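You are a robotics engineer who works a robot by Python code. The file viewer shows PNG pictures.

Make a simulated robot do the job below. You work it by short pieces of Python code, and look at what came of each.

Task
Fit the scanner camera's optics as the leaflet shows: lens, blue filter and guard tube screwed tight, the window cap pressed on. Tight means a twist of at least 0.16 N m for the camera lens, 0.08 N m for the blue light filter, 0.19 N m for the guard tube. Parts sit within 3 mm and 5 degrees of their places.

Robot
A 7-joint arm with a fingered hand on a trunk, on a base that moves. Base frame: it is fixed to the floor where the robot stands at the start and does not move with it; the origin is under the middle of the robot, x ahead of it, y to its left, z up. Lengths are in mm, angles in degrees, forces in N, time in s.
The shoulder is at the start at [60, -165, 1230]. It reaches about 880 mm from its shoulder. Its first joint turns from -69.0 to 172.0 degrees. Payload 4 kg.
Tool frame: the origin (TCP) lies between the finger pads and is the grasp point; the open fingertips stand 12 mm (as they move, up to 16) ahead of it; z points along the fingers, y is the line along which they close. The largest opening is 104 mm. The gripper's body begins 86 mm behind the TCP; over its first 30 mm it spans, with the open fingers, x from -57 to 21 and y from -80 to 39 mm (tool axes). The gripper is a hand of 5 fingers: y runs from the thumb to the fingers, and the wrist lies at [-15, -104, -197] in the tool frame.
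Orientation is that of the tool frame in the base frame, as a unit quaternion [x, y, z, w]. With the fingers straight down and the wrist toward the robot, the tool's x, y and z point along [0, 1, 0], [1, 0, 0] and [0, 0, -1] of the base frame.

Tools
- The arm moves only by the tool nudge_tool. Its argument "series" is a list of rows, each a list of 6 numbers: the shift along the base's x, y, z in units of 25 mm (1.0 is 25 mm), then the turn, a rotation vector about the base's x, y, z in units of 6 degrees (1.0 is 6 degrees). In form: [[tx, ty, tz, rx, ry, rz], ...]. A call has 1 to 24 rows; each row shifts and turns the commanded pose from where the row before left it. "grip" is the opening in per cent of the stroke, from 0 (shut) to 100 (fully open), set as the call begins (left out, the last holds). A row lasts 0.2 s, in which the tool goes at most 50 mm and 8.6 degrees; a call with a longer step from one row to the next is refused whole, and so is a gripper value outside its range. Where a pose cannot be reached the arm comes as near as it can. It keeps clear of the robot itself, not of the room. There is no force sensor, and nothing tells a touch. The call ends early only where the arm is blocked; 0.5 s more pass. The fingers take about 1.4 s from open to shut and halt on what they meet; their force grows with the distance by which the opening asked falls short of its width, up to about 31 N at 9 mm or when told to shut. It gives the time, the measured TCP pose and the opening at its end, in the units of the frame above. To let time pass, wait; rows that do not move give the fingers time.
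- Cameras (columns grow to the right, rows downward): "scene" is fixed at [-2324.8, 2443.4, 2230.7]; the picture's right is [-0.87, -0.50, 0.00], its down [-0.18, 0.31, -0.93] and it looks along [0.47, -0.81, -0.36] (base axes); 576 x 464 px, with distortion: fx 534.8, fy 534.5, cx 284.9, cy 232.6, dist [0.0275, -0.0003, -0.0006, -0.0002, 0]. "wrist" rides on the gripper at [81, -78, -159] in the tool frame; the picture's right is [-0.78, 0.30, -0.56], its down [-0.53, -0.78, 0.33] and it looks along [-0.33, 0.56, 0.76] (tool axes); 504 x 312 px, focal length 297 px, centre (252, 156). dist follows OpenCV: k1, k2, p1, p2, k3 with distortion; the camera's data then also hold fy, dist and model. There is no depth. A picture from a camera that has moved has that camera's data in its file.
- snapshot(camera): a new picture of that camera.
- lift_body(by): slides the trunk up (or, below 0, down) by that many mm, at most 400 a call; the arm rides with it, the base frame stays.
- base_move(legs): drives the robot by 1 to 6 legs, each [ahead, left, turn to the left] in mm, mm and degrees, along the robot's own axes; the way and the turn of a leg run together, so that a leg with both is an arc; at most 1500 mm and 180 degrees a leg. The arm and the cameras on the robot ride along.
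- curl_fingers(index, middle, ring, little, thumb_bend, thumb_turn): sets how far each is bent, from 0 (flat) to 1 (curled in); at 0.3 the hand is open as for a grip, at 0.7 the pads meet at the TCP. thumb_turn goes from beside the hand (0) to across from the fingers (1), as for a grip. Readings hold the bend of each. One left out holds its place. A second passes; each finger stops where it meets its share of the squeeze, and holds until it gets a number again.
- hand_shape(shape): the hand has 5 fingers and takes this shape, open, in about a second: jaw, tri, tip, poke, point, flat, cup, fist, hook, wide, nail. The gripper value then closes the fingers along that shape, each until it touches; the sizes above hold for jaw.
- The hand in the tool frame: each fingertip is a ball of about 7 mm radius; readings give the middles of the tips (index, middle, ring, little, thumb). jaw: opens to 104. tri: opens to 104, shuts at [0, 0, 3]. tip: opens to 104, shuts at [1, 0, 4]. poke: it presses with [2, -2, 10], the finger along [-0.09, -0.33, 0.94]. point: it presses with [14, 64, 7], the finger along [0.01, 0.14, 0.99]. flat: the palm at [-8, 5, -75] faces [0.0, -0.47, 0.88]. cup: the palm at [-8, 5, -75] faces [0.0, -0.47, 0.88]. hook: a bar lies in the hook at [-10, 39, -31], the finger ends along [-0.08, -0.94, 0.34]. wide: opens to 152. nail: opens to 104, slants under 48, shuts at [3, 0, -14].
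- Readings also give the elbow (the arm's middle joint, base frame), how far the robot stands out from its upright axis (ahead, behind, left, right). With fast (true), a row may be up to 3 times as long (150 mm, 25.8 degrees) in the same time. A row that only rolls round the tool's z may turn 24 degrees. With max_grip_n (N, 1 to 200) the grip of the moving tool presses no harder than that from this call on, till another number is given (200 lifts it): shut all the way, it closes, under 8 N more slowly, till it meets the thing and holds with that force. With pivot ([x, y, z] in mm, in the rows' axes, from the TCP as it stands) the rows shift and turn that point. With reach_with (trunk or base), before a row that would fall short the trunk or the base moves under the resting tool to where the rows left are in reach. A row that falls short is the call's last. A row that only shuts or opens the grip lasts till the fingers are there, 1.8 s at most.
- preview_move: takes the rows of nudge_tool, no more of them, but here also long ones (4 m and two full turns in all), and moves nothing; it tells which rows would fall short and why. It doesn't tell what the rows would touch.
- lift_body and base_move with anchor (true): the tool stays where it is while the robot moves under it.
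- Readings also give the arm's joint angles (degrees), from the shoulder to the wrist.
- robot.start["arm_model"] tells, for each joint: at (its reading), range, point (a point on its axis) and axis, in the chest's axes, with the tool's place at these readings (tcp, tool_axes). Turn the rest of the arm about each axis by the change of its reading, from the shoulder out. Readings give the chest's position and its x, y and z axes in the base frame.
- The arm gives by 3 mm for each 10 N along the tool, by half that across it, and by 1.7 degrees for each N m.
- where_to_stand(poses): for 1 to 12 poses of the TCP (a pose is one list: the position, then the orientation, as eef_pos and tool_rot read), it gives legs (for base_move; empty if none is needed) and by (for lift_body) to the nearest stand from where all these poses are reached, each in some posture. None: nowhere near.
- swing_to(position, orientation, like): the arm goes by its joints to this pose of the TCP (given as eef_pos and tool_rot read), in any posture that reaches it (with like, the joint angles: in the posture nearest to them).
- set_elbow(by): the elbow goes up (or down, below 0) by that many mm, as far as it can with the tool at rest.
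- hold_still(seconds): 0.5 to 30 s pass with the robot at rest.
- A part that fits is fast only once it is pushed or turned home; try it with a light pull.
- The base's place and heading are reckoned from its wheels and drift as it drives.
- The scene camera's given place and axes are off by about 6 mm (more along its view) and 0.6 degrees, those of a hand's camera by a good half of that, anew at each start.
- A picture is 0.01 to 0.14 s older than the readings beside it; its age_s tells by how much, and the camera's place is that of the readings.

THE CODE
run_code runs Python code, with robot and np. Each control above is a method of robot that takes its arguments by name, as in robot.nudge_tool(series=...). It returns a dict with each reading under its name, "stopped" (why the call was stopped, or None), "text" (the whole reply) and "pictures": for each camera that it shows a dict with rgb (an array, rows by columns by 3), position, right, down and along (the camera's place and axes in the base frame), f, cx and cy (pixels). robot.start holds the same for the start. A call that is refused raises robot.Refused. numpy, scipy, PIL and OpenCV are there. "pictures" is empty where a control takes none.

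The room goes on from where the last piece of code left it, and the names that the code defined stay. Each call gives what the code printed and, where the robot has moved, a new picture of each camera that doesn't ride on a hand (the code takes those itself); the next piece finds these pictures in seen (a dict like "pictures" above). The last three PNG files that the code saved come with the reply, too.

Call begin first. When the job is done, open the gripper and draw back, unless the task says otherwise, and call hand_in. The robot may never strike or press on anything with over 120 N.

Request:
begin()

```text
The code runs in /workdir/runs/start0.
time: 0.0
eef_pos: [447.6, -269.7, 1211.1]
tool_rot: [0.707, 0.707, 0.0, -0.001]
gripper_width: 103.5
shape: jaw
bend: [0.3, 0.3, 0.3, 0.3, 0.3, 0.97]
fingertips: [[6.3, 57.6, 3.4], [-11.4, 59.0, 3.5], [-27.8, 58.5, -0.8], [-43.1, 57.0, -19.1], [0.1, -58.4, 1.9]]
joint angles: [1.3, 119.1, 18.6, 122.4, 100.3, -60.9, 43.3]
elbow: [76.9, -458.9, 1404.3]
trunk travel left (down, up): [-725.0, 185.0]
robot x, y, heading: [-2.7, -4.2, -0.1]
stands out: [523.0, 240.0, 240.0, 545.0]
chest position: [1.7, -5.0, 1230.7]
chest axes: [[1.0, 0.0, -0.0013], [0.0, 1.0, 0.0034], [0.0013, -0.0034, 1.0]]
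at 0 s; pictures: scene
```

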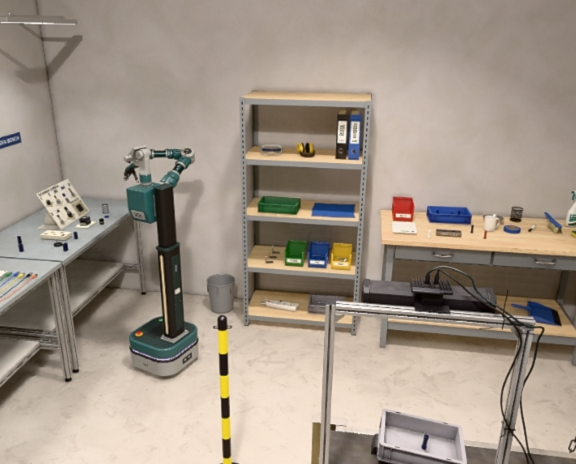

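```python
from PIL import Image
import cv2
print({k:v for k,v in robot.start.items() if k not in('pictures',)})
def save(p,name,scale=2,crop=None):
    im=Image.fromarray(p['rgb'] if isinstance(p,dict) else p)
    if crop: im=im.crop(crop)
    im=im.resize((int(im.width*scale),int(im.height*scale)),Image.LANCZOS)
    im.save(name)
r=robot.snapshot(camera='wrist')
print(r.keys())
p=r['pictures']['wrist']
print({k:v for k,v in p.items() if k!='rgb'})
save(p,'w.png',2)
s=robot.start['pictures']['scene']
save(s,'s.png',5,(0,130,220,330))
```

```text
{'stopped': None, 'text': 'time: 0.0\neef_pos: [447.6, -269.7, 1211.1]\ntool_rot: [0.707, 0.707, 0.0, -0.001]\ngripper_width: 103.5\nshape: jaw\nbend: [0.3, 0.3, 0.3, 0.3, 0.3, 0.97]\nfingertips: [[6.3, 57.6, 3.4], [-11.4, 59.0, 3.5], [-27.8, 58.5, -0.8], [-43.1, 57.0, -19.1], [0.1, -58.4, 1.9]]\njoint angles: [1.3, 119.1, 18.6, 122.4, 100.3, -60.9, 43.3]\nelbow: [76.9, -458.9, 1404.3]\ntrunk travel left (down, up): [-725.0, 185.0]\nrobot x, y, heading: [-2.7, -4.2, -0.1]\nstands out: [523.0, 240.0, 240.0, 545.0]\nchest position: [1.7, -5.0, 1230.7]\nchest axes: [[1.0, 0.0, -0.0013], [0.0, 1.0, 0.0034], [0.0013, -0.0034, 1.0]]', 'time': 0.0, 'eef_pos': [447.6, -269.7, 1211.1], 'tool_rot': [0.707, 0.707, 0.0, -0.001], 'gripper_width': 103.5, 'shape': 'jaw', 'bend': [0.3, 0.3, 0.3, 0.3, 0.3, 0.97], 'fingertips': [[6.3, 57.6, 3.4], [-11.4, 59.0, 3.5], [-27.8, 58.5, -0.8], [-43.1, 57.0, -19.1], [0.1, -58.4, 1.9]], 'joint angles': [1.3, 119.1, 18.6, 122.4, 100.3, -60.9, 43.3], 'elbow': [76.9, -458.9, 1404.3], 'trunk travel left (down, up)': [-725.0, 185.0], 'robot x, y, heading': [-2.7, -4.2, -0.1], 'stands out': [523.0, 240.0, 240.0, 545.0], 'chest position': [1.7, -5.0, 1230.7], 'chest axes': [[1.0, 0.0, -0.0013], [0.0, 1.0, 0.0034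], [0.0013, -0.0034, 1.0]], 'arm_model': {'at': [1.25, 119.07, 18.63, 122.38, 100.32, -60.9, 43.3], 'range': [[-66.0, 170.0], [-23.0, 147.0], [-147.0, 147.0], [2.0, 144.0], [-164.0, 164.0], [-115.0, 115.0], [-172.0, 172.0]], 'point': [[58.5, -90.9, 0.3], [58.5, -160.9, 0.5], [57.3, -249.8, 50.4], [73.5, -454.3, 172.7], [165.3, -406.1, 183.3], [339.6, -275.7, 181.6], [372.7, -276.0, 137.7]], 'axis': [[0.0, -1.0, 0.0034], [-0.9997, -0.0001, -0.0231], [-0.0112, -0.8724, 0.4887], [-0.3384, 0.4632, 0.8191], [0.8006, 0.5991, -0.008], [0.547, -0.7255, 0.4176], [0.603, -0.0045, -0.7977]], 'slides': [False, False, False, False, False, False, False], 'tcp': [444.3, -261.8, -15.6], 'tool_axes': [[0.0001, 1.0, -0.0056], [1.0, -0.0001, 0.0015], [0.0015, -0.0056, -1.0]]}}
dict_keys(['stopped', 'text', 'taken', 'pictures'])
{'position': array([ 369.5, -188.9, 1371.2]), 'right': array([ 0.2966, -0.7766,  0.5559]), 'down': array([-0.7778, -0.5342, -0.3311]), 'along': array([ 0.5541, -0.3343, -0.7624]), 'f': 296.7, 'cx': 252.0, 'cy': 156.0, 'age_s': 0.036}
at 0 s; pictures: w.png, s.png
```

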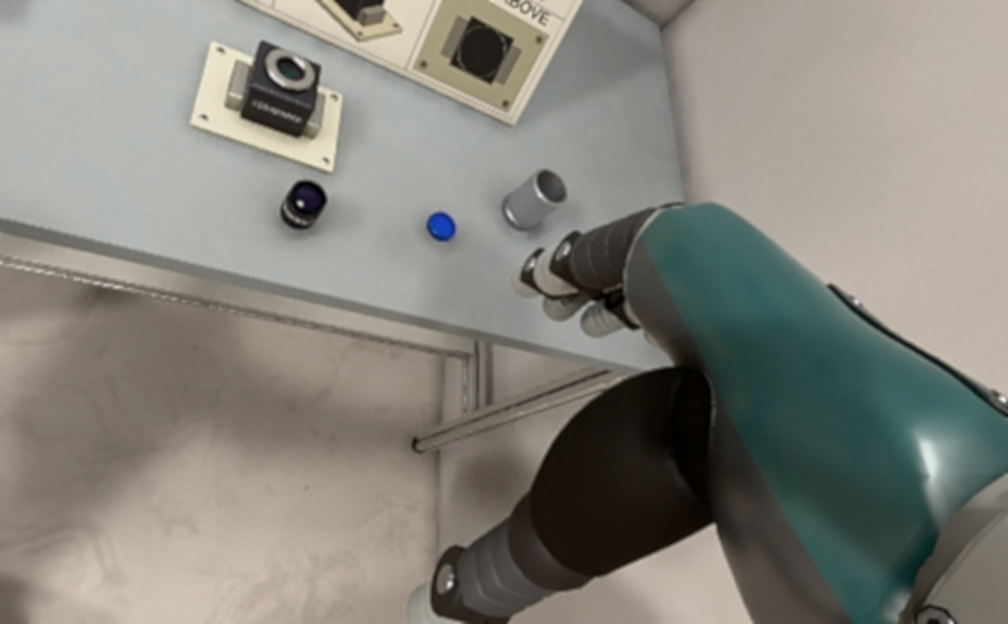

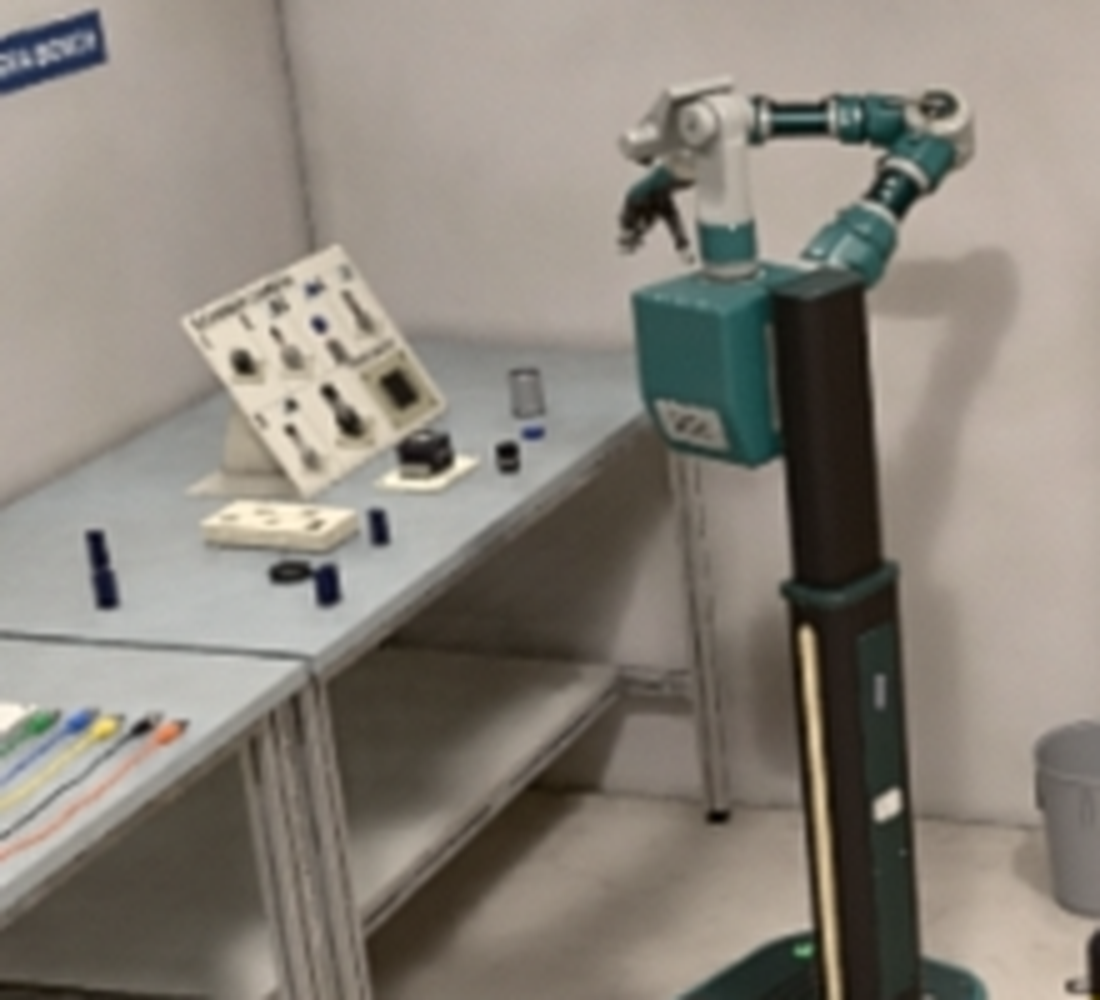

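```python
from scipy.spatial.transform import Rotation as Rot
print({k:v for k,v in s.items() if k!='rgb'})
def ray(p,u,v):
    if 'dist' in p and p['dist'] is not None:
        K=np.array([[p['f'],0,p['cx']],[0,p.get('fy',p['f']),p['cy']],[0,0,1]])
        x,y=cv2.undistortPoints(np.array([[[u,v]]],float),K,np.array(p['dist'],float))[0,0]
    else:
        x=(u-p['cx'])/p['f'];y=(v-p['cy'])/p['f']
    d=np.array(p['along'])+x*np.array(p['right'])+y*np.array(p['down'])
    return np.array(p['position'],float),d/np.linalg.norm(d)
def tri(obs):
    A=np.zeros((3,3));b=np.zeros(3);rs=[]
    for p,u,v in obs:
        o,d=ray(p,u,v);M=np.eye(3)-np.outer(d,d);A+=M;b+=M@o;rs.append((o,M))
    X=np.linalg.solve(A,b)
    return X,[round(float(np.linalg.norm(M@(X-o))),1) for o,M in rs]
def onz(p,u,v,z):
    o,d=ray(p,u,v);return o+d*(z-o[2])/d[2]
def proj(p,X):
    d=np.array(X,float)-p['position']
    z=d@p['along']
    return np.stack([p['cx']+p['f']*(d@p['right'])/z,p['cy']+p['f']*(d@p['down'])/z],-1)
w0=p
for n,a,b in [('filter',(441,226),(533,432)),('lens',(303,205),(508,457)),('tube',(535,198),(526,393)),('cam',(290,70),(425,440)),('leaflet corner',(513,124),(446,405))]:
    print(n,tri([(w0,a[0]/2,a[1]/2),(s,b[0]/5,130+b[1]/5)]))
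for n,b in [('cap',(290,573)),('leaf bl',(305,495)),('pad',(280,530))]:
    print(n,onz(s,b[0]/5,130+b[1]/5,860))
```

```text
{'position': array([-2324.8,  2443.4,  2230.7]), 'right': array([-0.8658, -0.5004,  0.    ]), 'down': array([-0.1793,  0.3102, -0.9336]), 'along': array([ 0.4671, -0.8083, -0.3583]), 'f': 534.8, 'cx': 284.9, 'cy': 232.6, 'fy': 534.5, 'dist': array([ 0.0275, -0.0003, -0.0006, -0.0002,  0.    ]), 'model': 'radial', 'age_s': 0.038}
filter (array([ 835.29808322, -295.92729799,  838.49478353]), [27.0, 27.0])
lens (array([ 738.70154585, -159.32670839,  856.2864766 ]), [26.2, 26.2])
tube (array([ 954.79245778, -390.59210405,  854.14192502]), [24.9, 24.9])
cam (array([837.44536288, -83.28689782, 888.41072121]), [18.1, 18.1])
leaflet corner (array([1079.86773066, -330.99308502,  826.2010071 ]), [24.2, 24.2])
cap [669.68491065 310.60449492 860.        ]
leaf bl [901.87461562 100.52694389 860.        ]
pad [815.3174778  211.35735337 860.        ]
at 0 s; pictures: none, as the robot has not moved
```

```python
state={'r':robot.start}
def upd(r):
    state['r']=r
    return r
def pose():
    r=state['r'];return np.array(r['eef_pos'],float),Rot.from_quat(r['tool_rot'])
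def show(r=None,keys=('time','eef_pos','tool_rot','gripper_width','joint angles','stopped')):
    r=r or state['r']
    print({k:r.get(k) for k in keys})
def rows_for(dp,drv,step=25,astep=6):
    n=int(max(1,np.ceil(np.linalg.norm(dp)/step),np.ceil(np.linalg.norm(drv)/astep)))
    return [list(map(float,np.r_[dp/n/25,drv/n/6]))]*n
def goto(P=None,R=None,step=30,astep=7,**kw):
    p0,R0=pose()
    P=p0 if P is None else np.array(P,float)
    R=R0 if R is None else R
    rows=rows_for(P-p0,(R*R0.inv()).as_rotvec(degrees=True),step,astep)
    while rows:
        r=upd(robot.nudge_tool(series=rows[:24],**kw));rows=rows[24:]
        if r['stopped']: print('STOPPED',r['stopped']);break
    return r
def prev(P,R):
    p0,R0=pose()
    rows=rows_for(np.array(P,float)-p0,(R*R0.inv()).as_rotvec(degrees=True),50,12)
    return robot.preview_move(series=rows)['text']
def snap(name=None,scale=2):
    p=robot.snapshot(camera='wrist')['pictures']['wrist']
    p['tcp']=pose()
    if name: save(p,name,scale)
    return p
Rd=Rot.from_matrix(np.array([[0,1,0],[1,0,0],[0,0,-1]]).T)
p0,R0=pose()
# camera in tool frame
Cp=R0.inv().apply(w0['position']-p0); CR=np.array([R0.inv().apply(w0[k]) for k in('right','down','along')]).T
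print(Cp,CR)
R1=Rot.from_euler('y',-15,degrees=True)*Rot.from_euler('z',30,degrees=True)*Rd
print(R1.apply(CR.T))
P1=np.array([700,-100,1180.])
print(P1+R1.apply(Cp))
print(prev(P1,R1))
```

```text
[  81.02629061  -78.32629061 -159.87492745] [[-0.77581265 -0.53466856 -0.33537747]
 [ 0.29581265 -0.77733144  0.55517747]
 [-0.55741685  0.33144389  0.7611419 ]]
[[ 0.47787074 -0.52396714  0.70512547]
 [-0.30624135 -0.85170228 -0.42519309]
 [ 0.8233879  -0.01285667 -0.56736595]]
[ 553.96741148  -68.99231926 1306.38539007]
every row is in reach
fingertips at the last pose, as now bent (base frame): [[745.0, -65.0, 1191.0], [755.0, -79.0, 1192.0], [762.0, -94.0, 1198.0], [762.0, -108.0, 1218.0], [650.0, -129.0, 1166.0]]
at 0 s; pictures: scene
```

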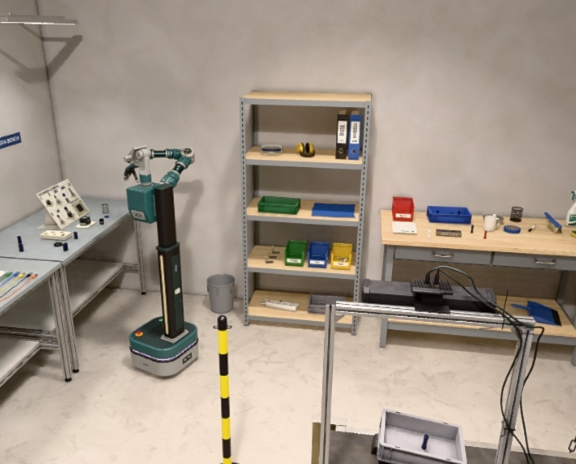

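```python
goto(P1,R1);show()
w1=snap('w.png',2.5)
```

```text
{'time': 2.7, 'eef_pos': [700.9, -99.9, 1180.8], 'tool_rot': [0.496, 0.859, 0.063, 0.112], 'gripper_width': 103.7, 'joint angles': [-52.5, 147.2, 51.2, 83.2, 102.7, -31.8, 16.4], 'stopped': None}
at 3 s; pictures: scene, w.png
```

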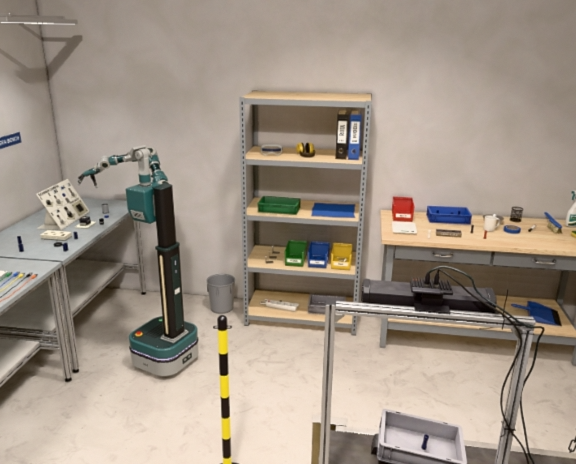

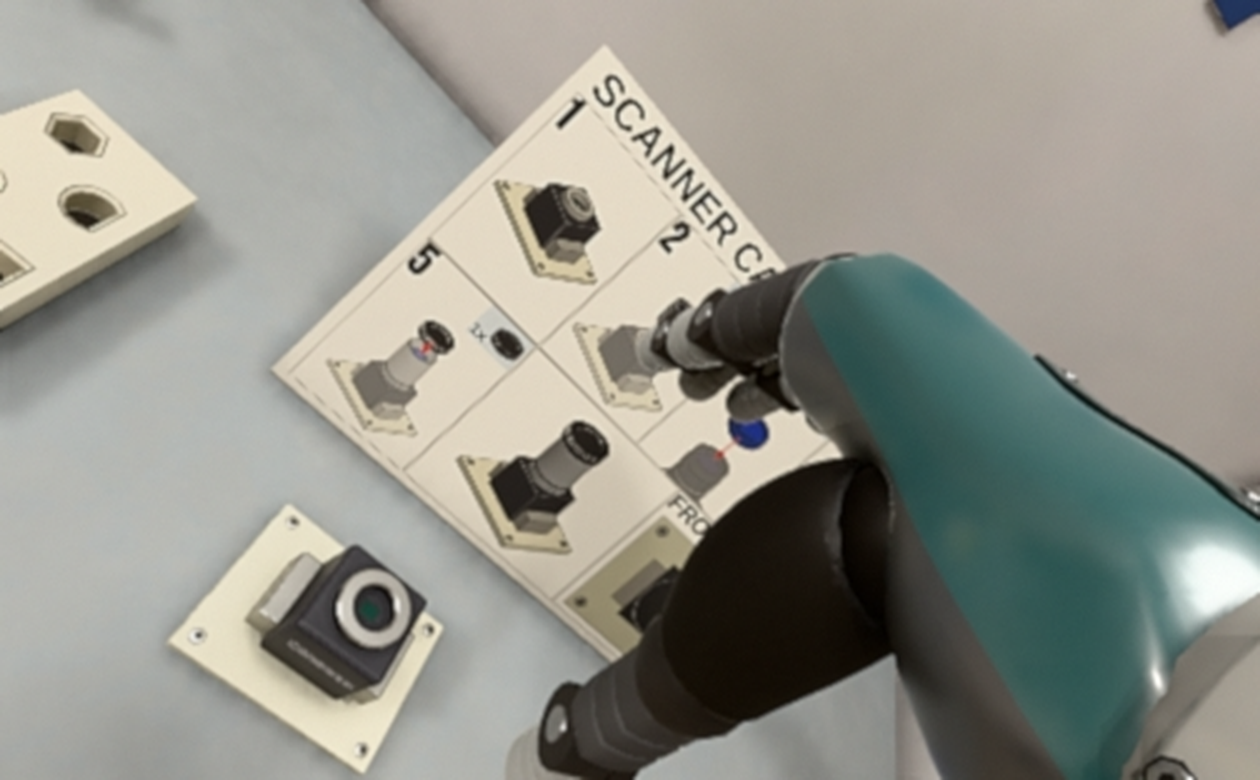

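```python
goto([720,-320,1180],R1);show()
w2=snap('w.png',2.5)
```

```text
{'time': 5.5, 'eef_pos': [718.2, -322.2, 1182.3], 'tool_rot': [0.496, 0.858, 0.07, 0.114], 'gripper_width': 103.7, 'joint angles': [-59.9, 129.7, 58.7, 64.5, 125.6, -42.7, -30.0], 'stopped': None}
at 6 s; pictures: scene, w.png
```

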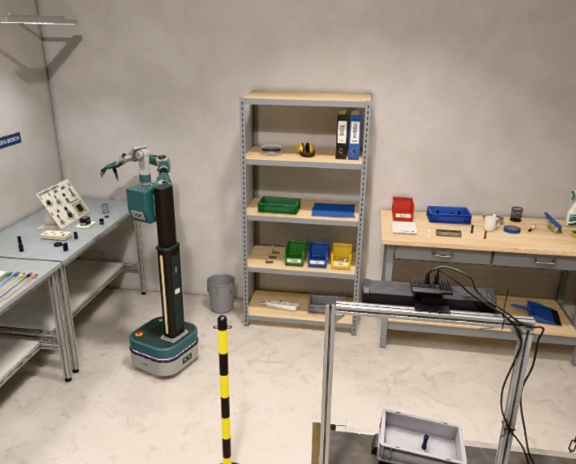

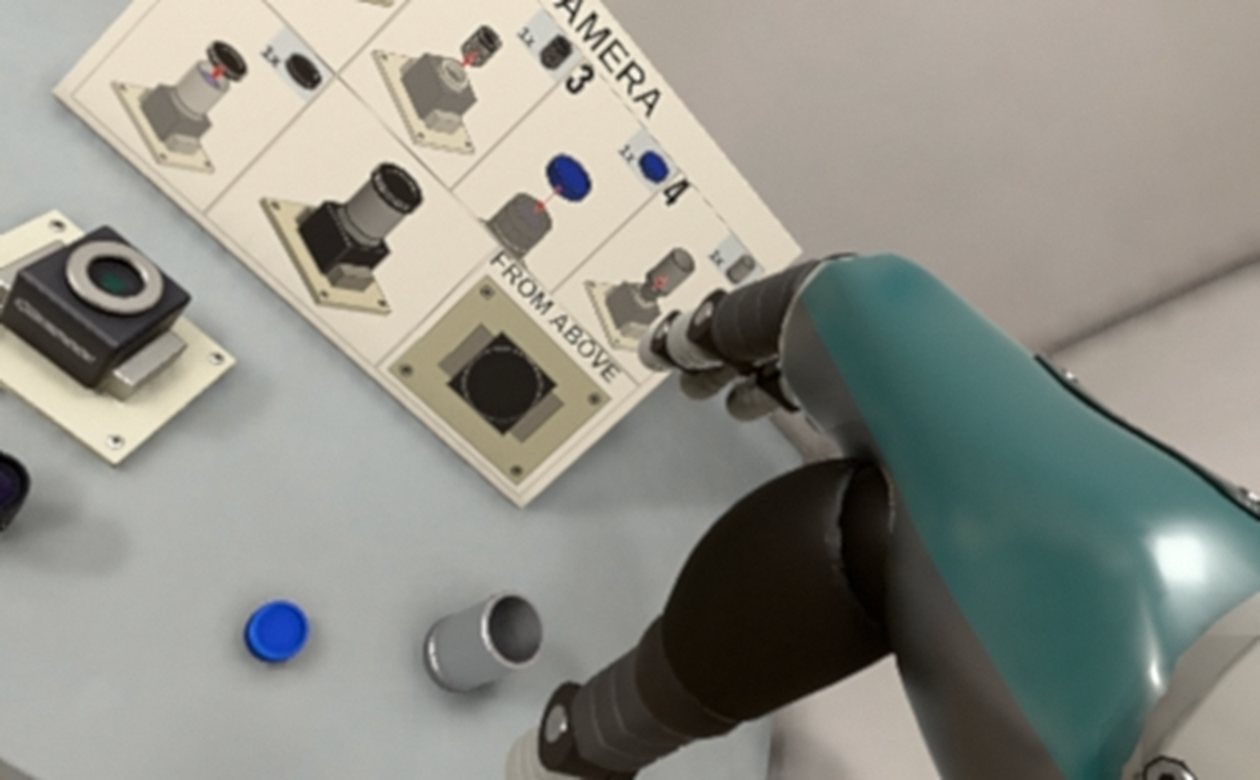

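```python
def T(*o): return tri([(p,u/k,v/k) for p,u,v,k in o])
print('mount',T((w0,290,69,2),(w1,373,607,2.5),(w2,115,275,2.5)))
print('plate c1',T((w0,333,171,2),(w1,362,773,2.5),(w2,117,464,2.5)))
print('plate c2',T((w0,343,94,2),(w1,443,625,2.5),(w2,235,361,2.5)))
print('plate c3',T((w0,212,41,2),(w1,289,505,2.5),(w2,56,209,2.5)))
print('plate c4',T((w0,191,123,2),(w1,168,641,2.5)))
print('filter',T((w0,441,226,2),(w2,277,629,2.5)))
print('tube top',T((w0,549,186,2),(w2,514,630,2.5)))
print('leaf br',T((w0,513,124,2),(w2,522,506,2.5)))
print('leaf bl',T((w1,272,370,2.5),(w2,53,93,2.5)))
R2=Rot.from_euler('z',45,degrees=True)*Rd
goto([560,100,1180],R2);show()
w3=snap('w.png',2.5)
```

```text
mount (array([ 782.69725798, -101.13269816,  926.22378031]), [1.3, 1.9, 0.7])
plate c1 (array([ 760.8708699 , -180.08882449,  866.12582782]), [1.0, 1.1, 0.9])
plate c2 (array([ 852.61333772, -143.78565046,  867.96267402]), [1.1, 2.4, 2.1])
plate c3 (array([806.09496355, -24.08870978, 867.48497598]), [2.2, 2.7, 0.6])
plate c4 (array([715.63310746, -58.63001306, 863.07154308]), [1.4, 1.4])
filter (array([ 785.27902969, -303.19037366,  864.93083128]), [0.1, 0.1])
tube top (array([ 881.05611606, -383.68031323,  921.94276311]), [1.8, 1.8])
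leaf br (array([1004.91065361, -329.16110758,  858.22520651]), [0.8, 0.8])
leaf bl (array([845.42738548,  58.52769687, 867.37308667]), [2.0, 2.0])
{'time': 8.7, 'eef_pos': [593.0, 8.3, 1180.4], 'tool_rot': [0.41, 0.912, 0.014, 0.026], 'gripper_width': 103.7, 'joint angles': [-66.0, 146.8, 81.4, 93.3, 94.7, -56.7, 21.1], 'stopped': None}
at 9 s; pictures: scene, w.png
```

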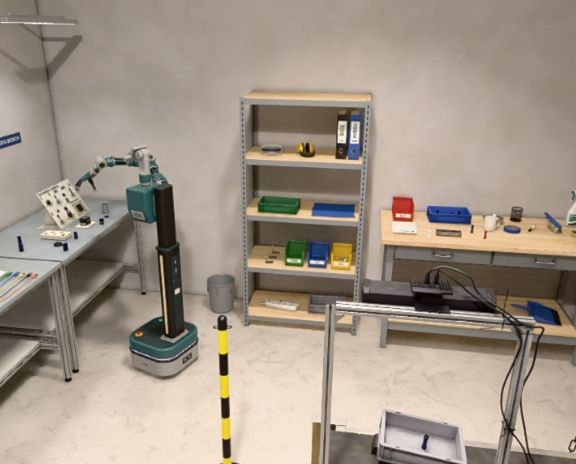

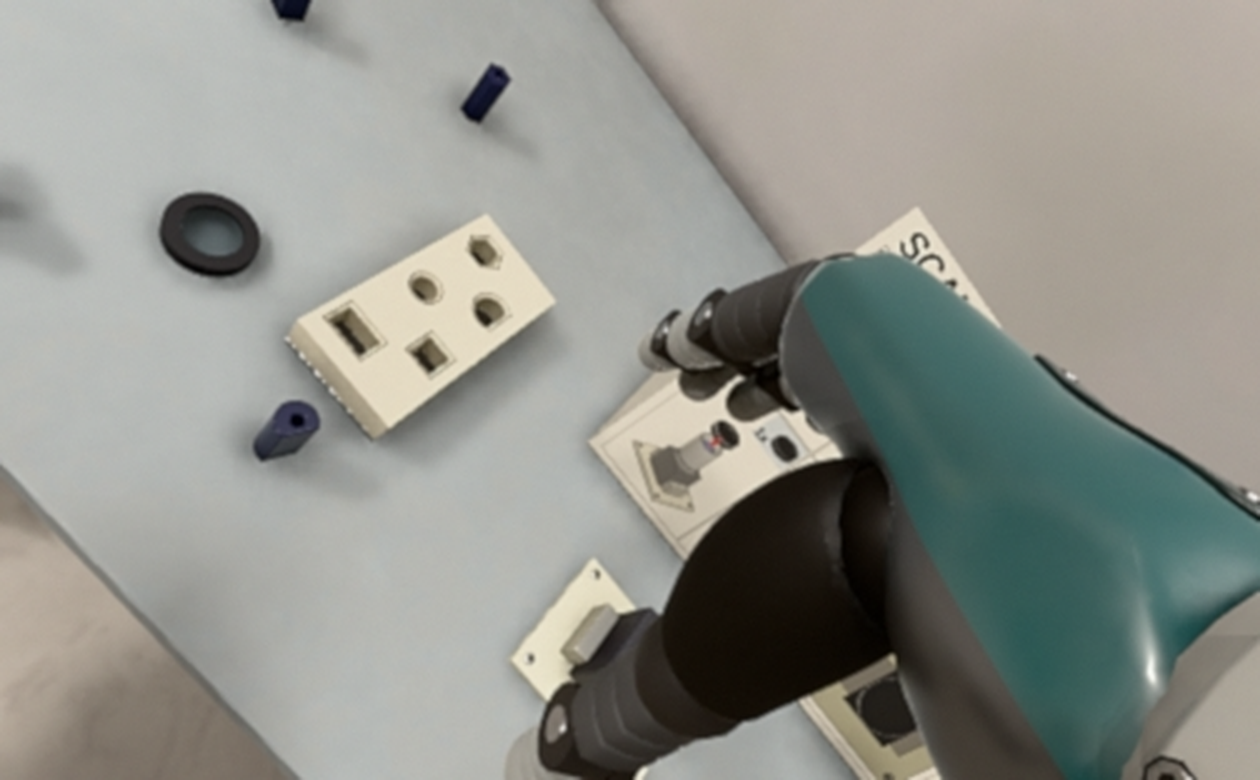

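```python
print(state['r']['text'])
for p,u,v,k in [(w0,0,218,2),(w0,660,368,2),(w3,0,465,2.5),(w3,300,780,2.5)]:
    print('edge',onz(p,u/k,v/k,860))
print('cap',onz(w3,210/2.5,231/2.5,868), onz(w3,161/2.5,231/2.5,868),onz(w3,260/2.5,236/2.5,868))
print('peg',onz(w3,272/2.5,445/2.5,860))
print('lens',onz(w0,298/2,214/2,862))
for u,v in [(290,338),(376,437),(556,300),(487,214)]: print('block',onz(w3,u/2.5,v/2.5,870))
print('leaf tl',T((w1,605,45,2.5),(w3,917,207,2.5)))
am=robot.start['arm_model']
def fk(q,full=False):
    R=np.eye(3);t=np.zeros(3);pts=[]
    for i in range(7):
        a=np.array(am['axis'][i]);a/=np.linalg.norm(a);c=np.array(am['point'][i])
        pts.append(R@c+t)
        Ri=Rot.from_rotvec(a*np.radians(q[i]-am['at'][i])).as_matrix()
        t=R@(c-Ri@c)+t;R=R@Ri
    P=R@np.array(am['tcp'])+t;M=R@np.array(am['tool_axes']).T
    return (P,M,pts) if full else (P,M)
r=state['r'];P,M=fk(r['joint angles']);print(np.array(r['chest axes']).T@P+r['chest position'],r['eef_pos'])
```

```text
time: 8.7
eef_pos: [593.0, 8.3, 1180.4]
tool_rot: [0.41, 0.912, 0.014, 0.026]
gripper_width: 103.7
shape: jaw
bend: [0.3, 0.3, 0.3, 0.3, 0.3, 0.97]
fingertips: [[6.3, 57.6, 3.4], [-11.4, 59.0, 3.5], [-27.8, 58.5, -0.8], [-43.1, 57.0, -19.1], [0.1, -58.4, 1.9]]
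joint angles: [-66.0, 146.8, 81.4, 93.3, 94.7, -56.7, 21.1]
elbow: [329.3, -335.5, 1347.2]
out of reach, approached as far as the arm can: row 13 (row 13: joint 1, 2 at its end (1 is at the shoulder); short by 16.0 mm and 1.0 degrees)
joints allow a turn about the tool's z of: [0.0, -10.0]
trunk travel left (down, up): [-725.0, 185.0]
robot x, y, heading: [-2.7, -4.2, -0.1]
stands out: [674.0, 240.0, 240.0, 408.0]
chest position: [2.5, -2.0, 1229.5]
chest axes: [[1.0, -0.0001, -0.0027], [0.0001, 1.0, 0.002], [0.0027, -0.002, 1.0]]
edge [553.46257062 -11.62908844 860.        ]
edge [ 810.5668833  -653.81220844  860.        ]
edge [496.43696727 149.17217695 860.        ]
edge [577.669307   -59.90261103 860.        ]
cap [626.99410232 268.38063008 868.        ] [600.04240207 270.23339445 868.        ] [655.67327269 262.69141702 868.        ]
peg [621.64824567 125.21443083 860.        ]
lens [ 697.16313894 -175.60248444  862.        ]
block [650.47880435 188.34995469 870.        ]
block [681.01877806 111.18597079 870.        ]
block [870.10670237 185.10861612 870.        ]
block [836.76206348 268.62497241 870.        ]
leaf tl (array([1004.30763343,  120.43589024, 1118.13634529]), [0.5, 0.5])
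[ 591.36420219   12.7255722  1180.6802549 ] [593.0, 8.3, 1180.4]
at 9 s; pictures: none, as the robot has not moved
```

```python
import time
AX=np.array([np.array(a)/np.linalg.norm(a) for a in am['axis']]);PT=np.array(am['point']);AT=np.array(am['at']);RG=np.array(am['range'])
TC=np.array(am['tcp']);TA=np.array(am['tool_axes']).T
U_,_,V_=np.linalg.svd(TA);TA=U_@V_
def skew(a): return np.array([[0,-a[2],a[1]],[a[2],0,-a[0]],[-a[1],a[0],0]])
SK=[skew(a) for a in AX];SK2=[k@k for k in SK]
def fkj(q):
    R=np.eye(3);t=np.zeros(3);pts=[];axs=[]
    for i in range(7):
        c=PT[i];pts.append(R@c+t);axs.append(R@AX[i])
        th=np.radians(q[i]-AT[i]);Ri=np.eye(3)+np.sin(th)*SK[i]+(1-np.cos(th))*SK2[i]
        t=R@(c-Ri@c)+t;R=R@Ri
    P=R@TC+t;M=R@TA;pts=np.array(pts);axs=np.array(axs)
    J=np.vstack([np.cross(axs,P-pts).T,axs.T*200])
    return P,M,J,pts
def ik(P,M,q,it=40,margin=4,cen=0.05):
    q=np.array(q,float);lo=RG[:,0]+margin;hi=RG[:,1]-margin;mid=RG.mean(1);half=(RG[:,1]-RG[:,0])/2
    for k in range(it):
        p,m,J,_=fkj(q)
        E=M@m.T;w=np.array([E[2,1]-E[1,2],E[0,2]-E[2,0],E[1,0]-E[0,1]])/2
        sn=np.linalg.norm(w);ang=np.arctan2(sn,(np.trace(E)-1)/2)
        if sn>1e-9:w=w/sn*ang
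        e=np.r_[P-p,w*200]
        if np.linalg.norm(e)<0.3 and k>2:return q,True
        Jp=J.T@np.linalg.inv(J@J.T+25*np.eye(6))
        dq=Jp@e
        if k<it//2: dq+=(np.eye(7)-Jp@J)@(-cen*((q-mid)/half)**5*3)
        dq=np.degrees(dq);dq*=min(1,20/max(1e-9,abs(dq).max()))
        q=np.clip(q+dq,lo,hi)
    return q,np.linalg.norm(e)<1
def Ry(yaw): return Rot.from_euler('z',yaw,degrees=True)*Rd
def yawrange(P,q0,y0=30):
    q,ok=ik(P,Ry(y0).as_matrix(),q0,80)
    if not ok:return None
    out=[]
    for sg in(-1,1):
        qq=q.copy();y=y0
        while abs(y)<200:
            q2,ok=ik(P,Ry(y+sg*10).as_matrix(),qq,20)
            if not ok or abs(q2-qq).max()>40:break
            qq=q2;y+=sg*10
        out.append(y)
    return out,np.round(q)
t=time.time()
for z in(-150,-250,-350):
  for x in(400,500,600):
    for y in(-400,-250,-100):
        print(x,y,z,yawrange(np.array([x,y,z]),AT))
print(time.time()-t)
```

```text
400 -400 -150 ([-150, 110], array([ 40., 111., -46., 112., 122., -48., -32.]))
400 -250 -150 ([10, 200], array([ -4.,  79.,  20., 132.,  86., -72.,  10.]))
400 -100 -150 None
500 -400 -150 ([-150, 120], array([-17., 102.,  14.,  96., 117., -52., -28.]))
500 -250 -150 ([-80, 140], array([-28., 115.,  23., 114., 105., -38.,   4.]))
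500 -100 -150 ([-10, 100], array([-39., 137.,  35., 121.,  88., -30.,  44.]))
600 -400 -150 ([-90, 50], array([-51., 118.,  38.,  74., 134., -49., -39.]))
600 -250 -150 ([-50, 60], array([-49., 126.,  39.,  92., 118., -37.,  -8.]))
600 -100 -150 ([20, 50], array([-52., 143.,  43.,  99., 104., -32.,  23.]))
400 -400 -250 ([-80, 130], array([ 34., 106., -56., 112., 119., -34., -36.]))
400 -250 -250 ([0, 200], array([  1., 101., -18., 132.,  75., -34.,  18.]))
400 -100 -250 ([30, 60], array([-50., 129.,  31., 140.,  40., -38.,  81.]))
500 -400 -250 ([-70, 110], array([ 13.,  74.,  -7.,  96.,  90., -63., -25.]))
500 -250 -250 ([-80, 80], array([-42., 118.,  19., 114.,  92., -22.,  12.]))
500 -100 -250 ([0, 40], array([-54., 138.,  33., 121.,  55., -26.,  69.]))
600 -400 -250 ([-10, 30], array([-62., 119.,  35.,  73., 143., -36., -48.]))
600 -250 -250 ([-40, 30], array([-61., 127.,  37.,  92., 114., -25.,  -8.]))
600 -100 -250 None
400 -400 -350 ([20, 190], array([ 21.,  98., -56., 106., 118., -22., -43.]))
400 -250 -350 ([-50, 200], array([ -7.,  81., -19., 126.,  58., -38.,  15.]))
400 -100 -350 None
500 -400 -350 ([-80, 170], array([ 10.,  69., -16.,  90.,  88., -52., -31.]))
500 -250 -350 ([30, 70], array([-62., 122.,  23., 108.,  58., -11.,  42.]))
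500 -100 -350 None
600 -400 -350 None
600 -250 -350 None
600 -100 -350 None
0.8927919864654541
at 9 s; pictures: none, as the robot has not moved
```

```python
goto([470,-300,1200],Ry(10));show()
r=upd(robot.base_move(legs=[[100,40,0],[0,0,21.8]]));print(r['text'])
```

```text
{'time': 11.7, 'eef_pos': [470.8, -299.6, 1199.6], 'tool_rot': [0.643, 0.765, 0.002, 0.0], 'gripper_width': 103.7, 'joint angles': [-34.3, 101.3, 59.8, 115.4, 93.2, -74.5, 26.7], 'stopped': None}
time: 14.3
eef_pos: [647.7, -63.2, 1199.5]
tool_rot: [0.487, 0.874, 0.003, 0.001]
gripper_width: 103.7
shape: jaw
bend: [0.3, 0.3, 0.3, 0.3, 0.3, 0.97]
fingertips: [[6.3, 57.6, 3.4], [-11.4, 59.0, 3.5], [-27.8, 58.5, -0.8], [-43.1, 57.0, -19.1], [0.1, -58.4, 1.9]]
joint angles: [-34.2, 101.2, 59.8, 115.4, 93.2, -74.6, 26.6]
elbow: [393.6, -376.9, 1291.5]
trunk travel left (down, up): [-724.0, 186.0]
robot x, y, heading: [99.5, 41.3, 22.1]
stands out: [548.0, 240.0, 240.0, 571.0]
chest position: [102.9, 35.5, 1229.5]
chest axes: [[0.928, 0.3726, -0.001], [-0.3726, 0.928, 0.0039], [0.0024, -0.0032, 1.0]]
at 14 s; pictures: scene
```

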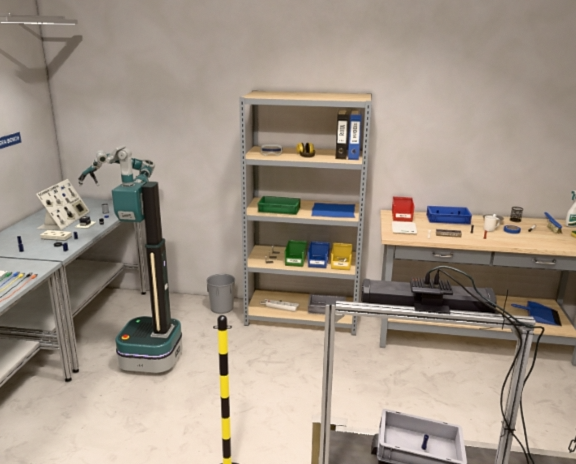

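```python
r=upd(robot.base_move(legs=[[90,-10,0]]));print(r['text'])
r=upd(robot.hand_shape(shape='tri'));print(r['fingertips'],r['gripper_width'],r['bend'])
for g in (80,60,50,40,30,20,0):
    r=upd(robot.nudge_tool(series=[[0]*6]*3,grip=g));print(g,r['fingertips'],r['gripper_width'],r['bend'])
    if g==30: wa=snap('w.png',2)
```

```text
time: 15.9
eef_pos: [736.6, -36.9, 1198.2]
tool_rot: [0.485, 0.874, 0.003, 0.0]
gripper_width: 103.7
shape: jaw
bend: [0.3, 0.3, 0.3, 0.3, 0.3, 0.97]
fingertips: [[6.3, 57.6, 3.4], [-11.4, 59.0, 3.5], [-27.8, 58.5, -0.8], [-43.1, 57.0, -19.1], [0.1, -58.4, 1.9]]
joint angles: [-34.3, 101.3, 59.8, 115.3, 93.3, -74.5, 26.6]
elbow: [479.2, -353.3, 1294.1]
trunk travel left (down, up): [-724.0, 186.0]
robot x, y, heading: [188.2, 62.1, 22.2]
stands out: [550.0, 240.0, 240.0, 571.0]
chest position: [191.0, 60.2, 1229.0]
chest axes: [[0.9277, 0.3733, -0.0022], [-0.3733, 0.9277, 0.0037], [0.0034, -0.0026, 1.0]]
[[9.0, 58.0, 3.7], [-9.1, 58.6, 3.2], [-24.9, -8.1, -49.6], [-36.7, -9.6, -56.3], [0.1, -58.4, 1.9]] 102.3 [0.31, 0.3, 0.92, 0.92, 0.3, 0.97]
80 [[9.6, 48.8, 4.0], [-9.0, 49.4, 3.9], [-25.4, -7.0, -55.2], [-35.9, -8.4, -62.6], [0.3, -49.5, 2.9]] 83.0 [0.38, 0.38, 0.95, 0.96, 0.39, 0.98]
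60 [[9.6, 38.5, 4.5], [-9.2, 38.2, 3.9], [-25.4, -7.0, -55.2], [-35.9, -8.4, -62.6], [-0.4, -38.6, 3.1]] 63.9 [0.46, 0.46, 0.95, 0.96, 0.45, 0.99]
50 [[8.6, 33.4, 4.4], [-8.5, 33.2, 4.4], [-25.4, -7.0, -55.2], [-35.9, -8.4, -62.6], [0.1, -34.0, 3.1]] 51.4 [0.5, 0.5, 0.95, 0.96, 0.51, 1.0]
40 [[8.2, 27.4, 5.3], [-8.6, 28.6, 5.0], [-25.4, -7.0, -55.2], [-37.7, -7.5, -60.5], [0.0, -27.4, 3.5]] 38.9 [0.54, 0.54, 0.95, 0.96, 0.56, 1.0]
30 [[9.0, 22.0, 4.2], [-9.4, 23.2, 3.8], [-25.4, -7.0, -55.2], [-36.3, -7.7, -62.1], [0.5, -21.5, 3.7]] 29.7 [0.58, 0.58, 0.95, 0.96, 0.59, 1.0]
20 [[8.8, 18.2, 3.8], [-9.6, 17.3, 3.5], [-25.4, -7.0, -55.2], [-36.3, -7.7, -62.1], [0.3, -17.7, 1.6]] 20.7 [0.61, 0.62, 0.95, 0.96, 0.61, 1.0]
0 [[8.9, 1.8, 4.1], [-9.1, 1.1, 1.8], [-24.9, -8.1, -61.1], [-36.4, -7.0, -67.1], [0.1, 1.2, 1.2]] 0.2 [0.71, 0.72, 0.99, 1.0, 0.73, 1.0]
at 26 s; pictures: scene, w.png
```

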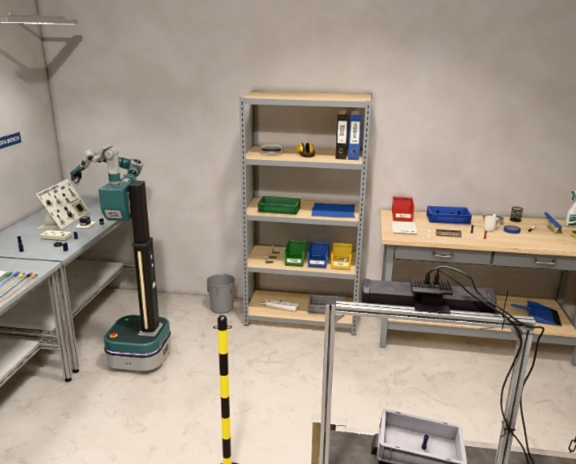

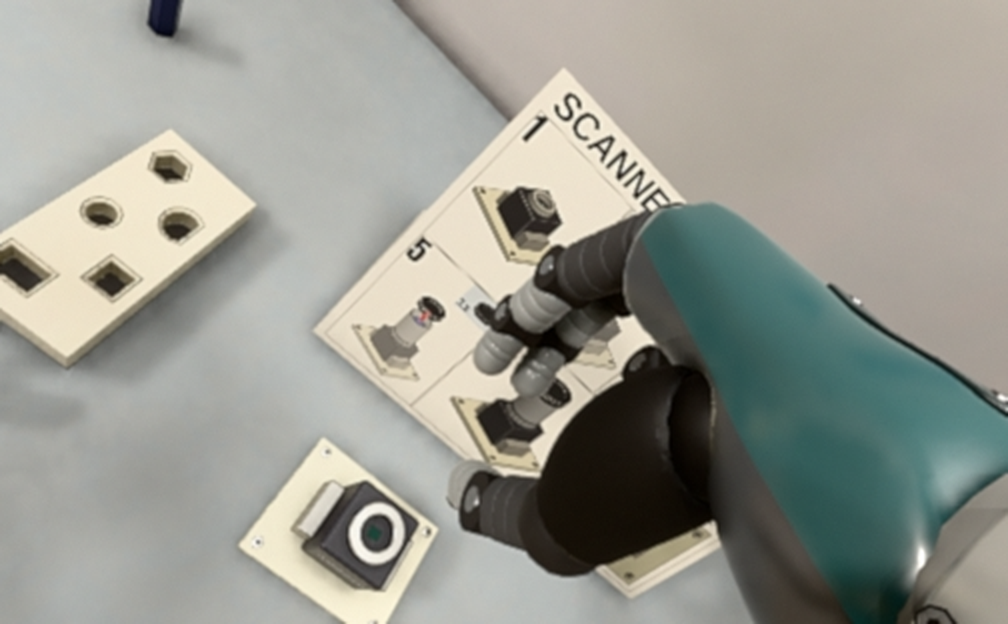

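```python
goto([770,-115,1060],Ry(30),grip=70);show()
wb=snap('w.png',2)
def yawprev(sg,n=24,st=8):
    t=robot.preview_move(series=[[0,0,0,0,0,sg*st/6]]*n)['text']
    return t
print(yawprev(1));print(yawprev(-1))
```

```text
{'time': 29.5, 'eef_pos': [771.6, -115.3, 1058.7], 'tool_rot': [0.499, 0.867, 0.0, -0.003], 'gripper_width': 74.8, 'joint angles': [-40.9, 87.2, 47.6, 113.2, 81.8, -61.1, 14.8], 'stopped': None}
would fall short: row 24 (row 24: joint 1, 6, 7 at its end (1 is at the shoulder); short by 1.0 mm and 8.0 degrees; another posture of the arm reaches the last pose; with reach_with the robot looks for a place from which the rows are in reach)
fingertips at the last pose, as now bent (base frame): [[744.0, -150.0, 1056.0], [731.0, -137.0, 1056.0], [758.0, -92.0, 1116.0], [751.0, -83.0, 1122.0], [803.0, -85.0, 1057.0]]
would fall short: row 23, 24 (row 23: joint 2, 7 at its end (1 is at the shoulder); short by 1.0 mm and 6.0 degrees; another posture of the arm reaches the last pose; with reach_with the robot looks for a place from which the rows are in reach)
fingertips at the last pose, as now bent (base frame): [[732.0, -137.0, 1056.0], [725.0, -120.0, 1056.0], [768.0, -89.0, 1116.0], [766.0, -78.0, 1122.0], [812.0, -101.0, 1057.0]]
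at 29 s; pictures: scene, w.png
```

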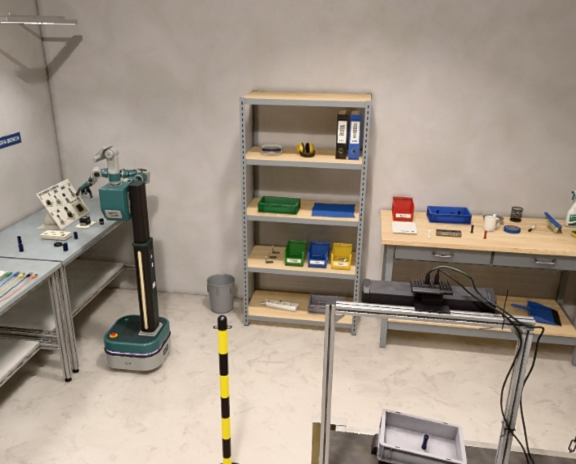

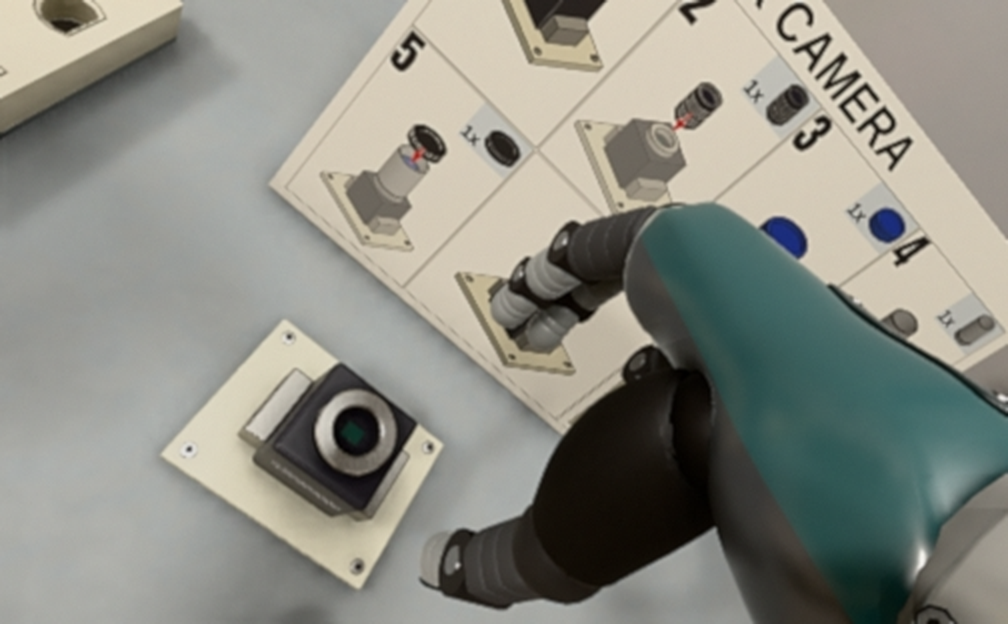

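```python
cal=[wb]
for yaw,P in [(75,[783,-101,1020]),(120,[783,-101,1020]),(30,[783,-101,1000]),(-15,[783,-101,1020]),(-60,[783,-101,1020])]:
    goto(P,Ry(yaw));robot.hold_still(seconds=0.5);upd(robot.hold_still(seconds=0.5));show()
    cal.append(snap())
def montage(ps,name,cols=2,scale=1.5,crop=None):
    ims=[Image.fromarray(p['rgb'] if isinstance(p,dict) else p) for p in ps]
    if crop: ims=[i.crop(crop) for i in ims]
    ims=[i.resize((int(i.width*scale),int(i.height*scale)),Image.LANCZOS) for i in ims]
    w,h=ims[0].size;rows=(len(ims)+cols-1)//cols
    M=Image.new('RGB',(w*cols,h*rows))
    for k,i in enumerate(ims):M.paste(i,((k%cols)*w,(k//cols)*h))
    M.save(name)
montage(cal,'m.png',2,1.4)
```

```text
{'time': 32.3, 'eef_pos': [782.0, -100.0, 1022.1], 'tool_rot': [0.133, 0.991, 0.001, 0.004], 'gripper_width': 74.8, 'joint angles': [-48.2, 99.2, 41.1, 94.3, 124.4, -56.2, -53.3], 'stopped': None}
{'time': 35.0, 'eef_pos': [781.8, -102.4, 1019.4], 'tool_rot': [-0.258, 0.966, 0.0, 0.0], 'gripper_width': 74.8, 'joint angles': [-60.3, 115.4, 43.6, 74.3, 144.6, -81.7, -103.4], 'stopped': None}
{'time': 39.0, 'eef_pos': [783.3, -100.3, 999.1], 'tool_rot': [0.498, 0.867, -0.003, -0.001], 'gripper_width': 74.8, 'joint angles': [-34.5, 92.8, 27.7, 111.3, 77.7, -47.6, 19.6], 'stopped': None}
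{'time': 41.7, 'eef_pos': [784.5, -101.2, 1020.2], 'tool_rot': [0.792, 0.61, 0.003, 0.002], 'gripper_width': 74.8, 'joint angles': [-42.0, 104.1, 33.3, 118.9, 56.0, -69.7, 85.5], 'stopped': None}
{'time': 44.4, 'eef_pos': [782.6, -100.4, 1020.4], 'tool_rot': [0.966, 0.257, 0.001, -0.002], 'gripper_width': 74.8, 'joint angles': [-51.1, 122.2, 37.6, 110.0, 72.8, -89.0, 129.0], 'stopped': None}
at 44 s; pictures: scene, m.png
```

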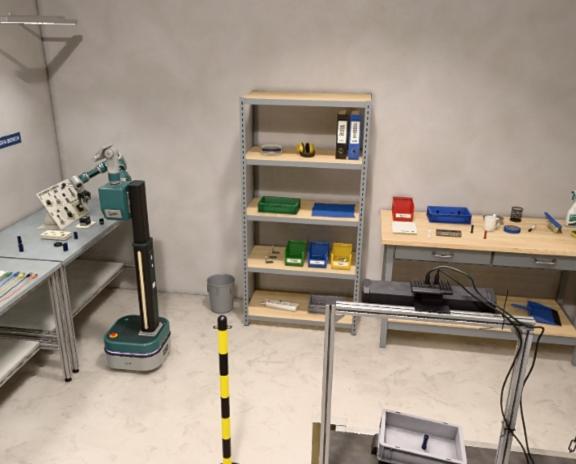

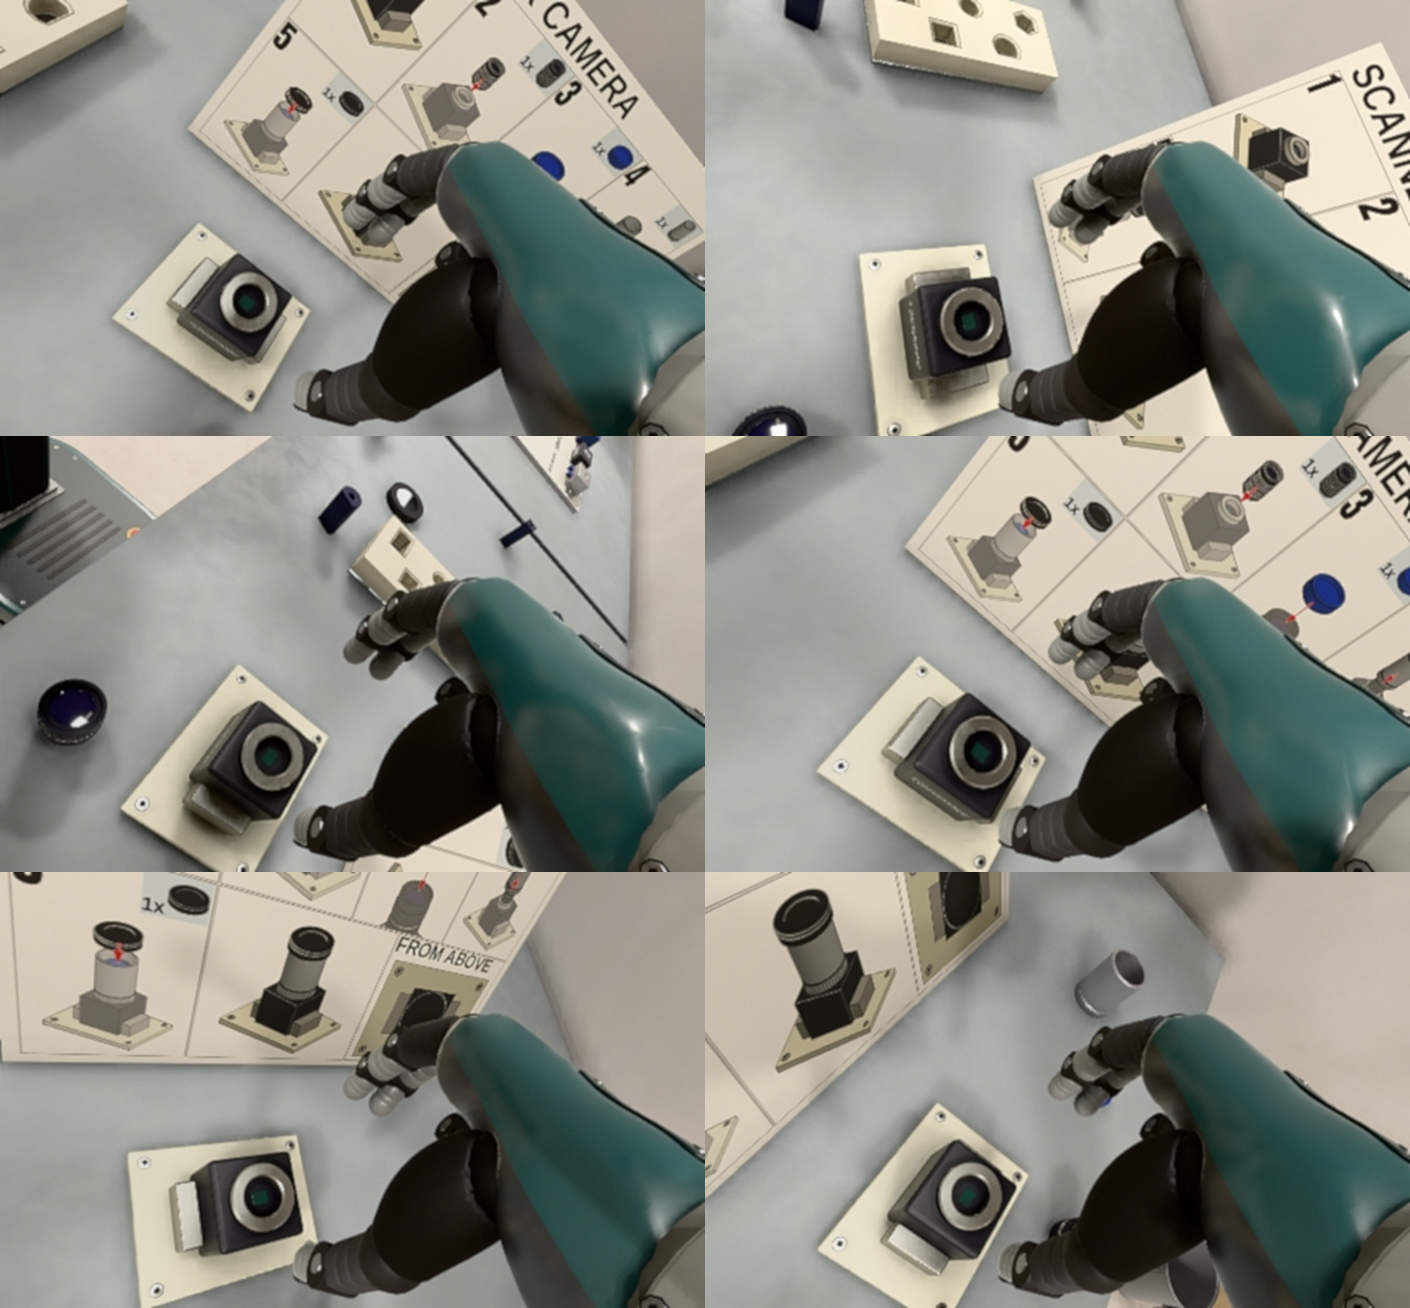

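```python
from scipy.optimize import least_squares
for p in cal:
    P,R=p['tcp'];print(np.round(R.inv().apply(p['position']-P),2),np.round(R.inv().apply(p['along']),4),np.round(R.inv().apply(p['right']),4))
raw={0:dict(A=(202,235),B=(132,314),C=(250,396),D=(300,312),S=(247,302)),
1:dict(A=(979,255),B=(875,264),C=(894,429),S=(967,321)),
2:dict(B=(242,679),C=(142,803),S=(272,755)),
3:dict(A=(922,672),B=(841,765),C=(980,861),D=(1033,761),S=(982,756)),
4:dict(A=(145,1162),B=(157,1290),D=(290,1144),S=(260,1197)),
5:dict(A=(839,1244),D=(940,1115),C=(1018,1176),S=(967,1197))}
obs=[];tiles=[]
for k,d in raw.items():
    im=cal[k]['rgb'].astype(float)
    for n,(u,v) in d.items():
        u=(u-(k%2)*705)/1.4;v=(v-(k//2)*436)/1.4
        for it in range(3):
            yy,xx=np.mgrid[0:312,0:504];xx=xx+.5;yy=yy+.5
            if n=='S':
                m=((xx-u)**2+(yy-v)**2<9**2);g=im[...,1]-im[...,0];w=np.clip(g-8,0,15)*m
            else:
                m=((xx-u)**2+(yy-v)**2<3**2);g=im.mean(2);w=np.clip((g[m].min()+g[m].max())/2-g,0,None)*m
            u=(w*xx).sum()/w.sum();v=(w*yy).sum()/w.sum()
        obs.append((k,n,u,v))
        t=cv2.warpAffine(cal[k]['rgb'],np.array([[6,0,75-6*(u-.5)],[0,6,75-6*(v-.5)]]),(150,150),flags=cv2.INTER_CUBIC)
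        cv2.drawMarker(t,(75,75),(255,0,0),cv2.MARKER_CROSS,8,1);tiles.append(t)
montage(tiles,'m.png',7,1)
for n in 'ABCDS':
    print(n,tri([(cal[k],u,v) for k,m,u,v in obs if m==n]))
```

```text
[  82.59  -78.91 -157.84] [-0.3345  0.5537  0.7625] [-0.7765  0.2966 -0.556 ]
[  80.31  -79.03 -158.46] [-0.3351  0.5554  0.761 ] [-0.7765  0.2945 -0.557 ]
[  80.04  -78.78 -158.7 ] [-0.3339  0.5563  0.7609] [-0.7752  0.2972 -0.5575]
[  80.95  -79.38 -159.31] [-0.3337  0.5566  0.7608] [-0.7773  0.2941 -0.5562]
[  79.78  -78.12 -159.05] [-0.3367  0.5555  0.7602] [-0.7759  0.2941 -0.5583]
[  82.21  -78.07 -159.6 ] [-0.3345  0.5548  0.7618] [-0.7759  0.2967 -0.5567]
A (array([800.7598165 , -33.25296751, 873.37282156]), [0.7, 1.1, 1.2, 1.5, 0.7])
B (array([725.29420688, -62.68953999, 874.87211477]), [1.0, 0.9, 1.3, 1.4, 1.1])
C (array([ 765.55147548, -165.18192834,  872.8224042 ]), [0.7, 1.1, 1.1, 1.1, 0.3])
D (array([ 840.81942333, -136.71420058,  872.62741479]), [0.6, 0.8, 1.6, 0.6])
S (array([782.96223639, -99.281822  , 922.61158786]), [0.9, 0.9, 1.1, 1.3, 1.5, 0.7])
at 44 s; pictures: m.png
```

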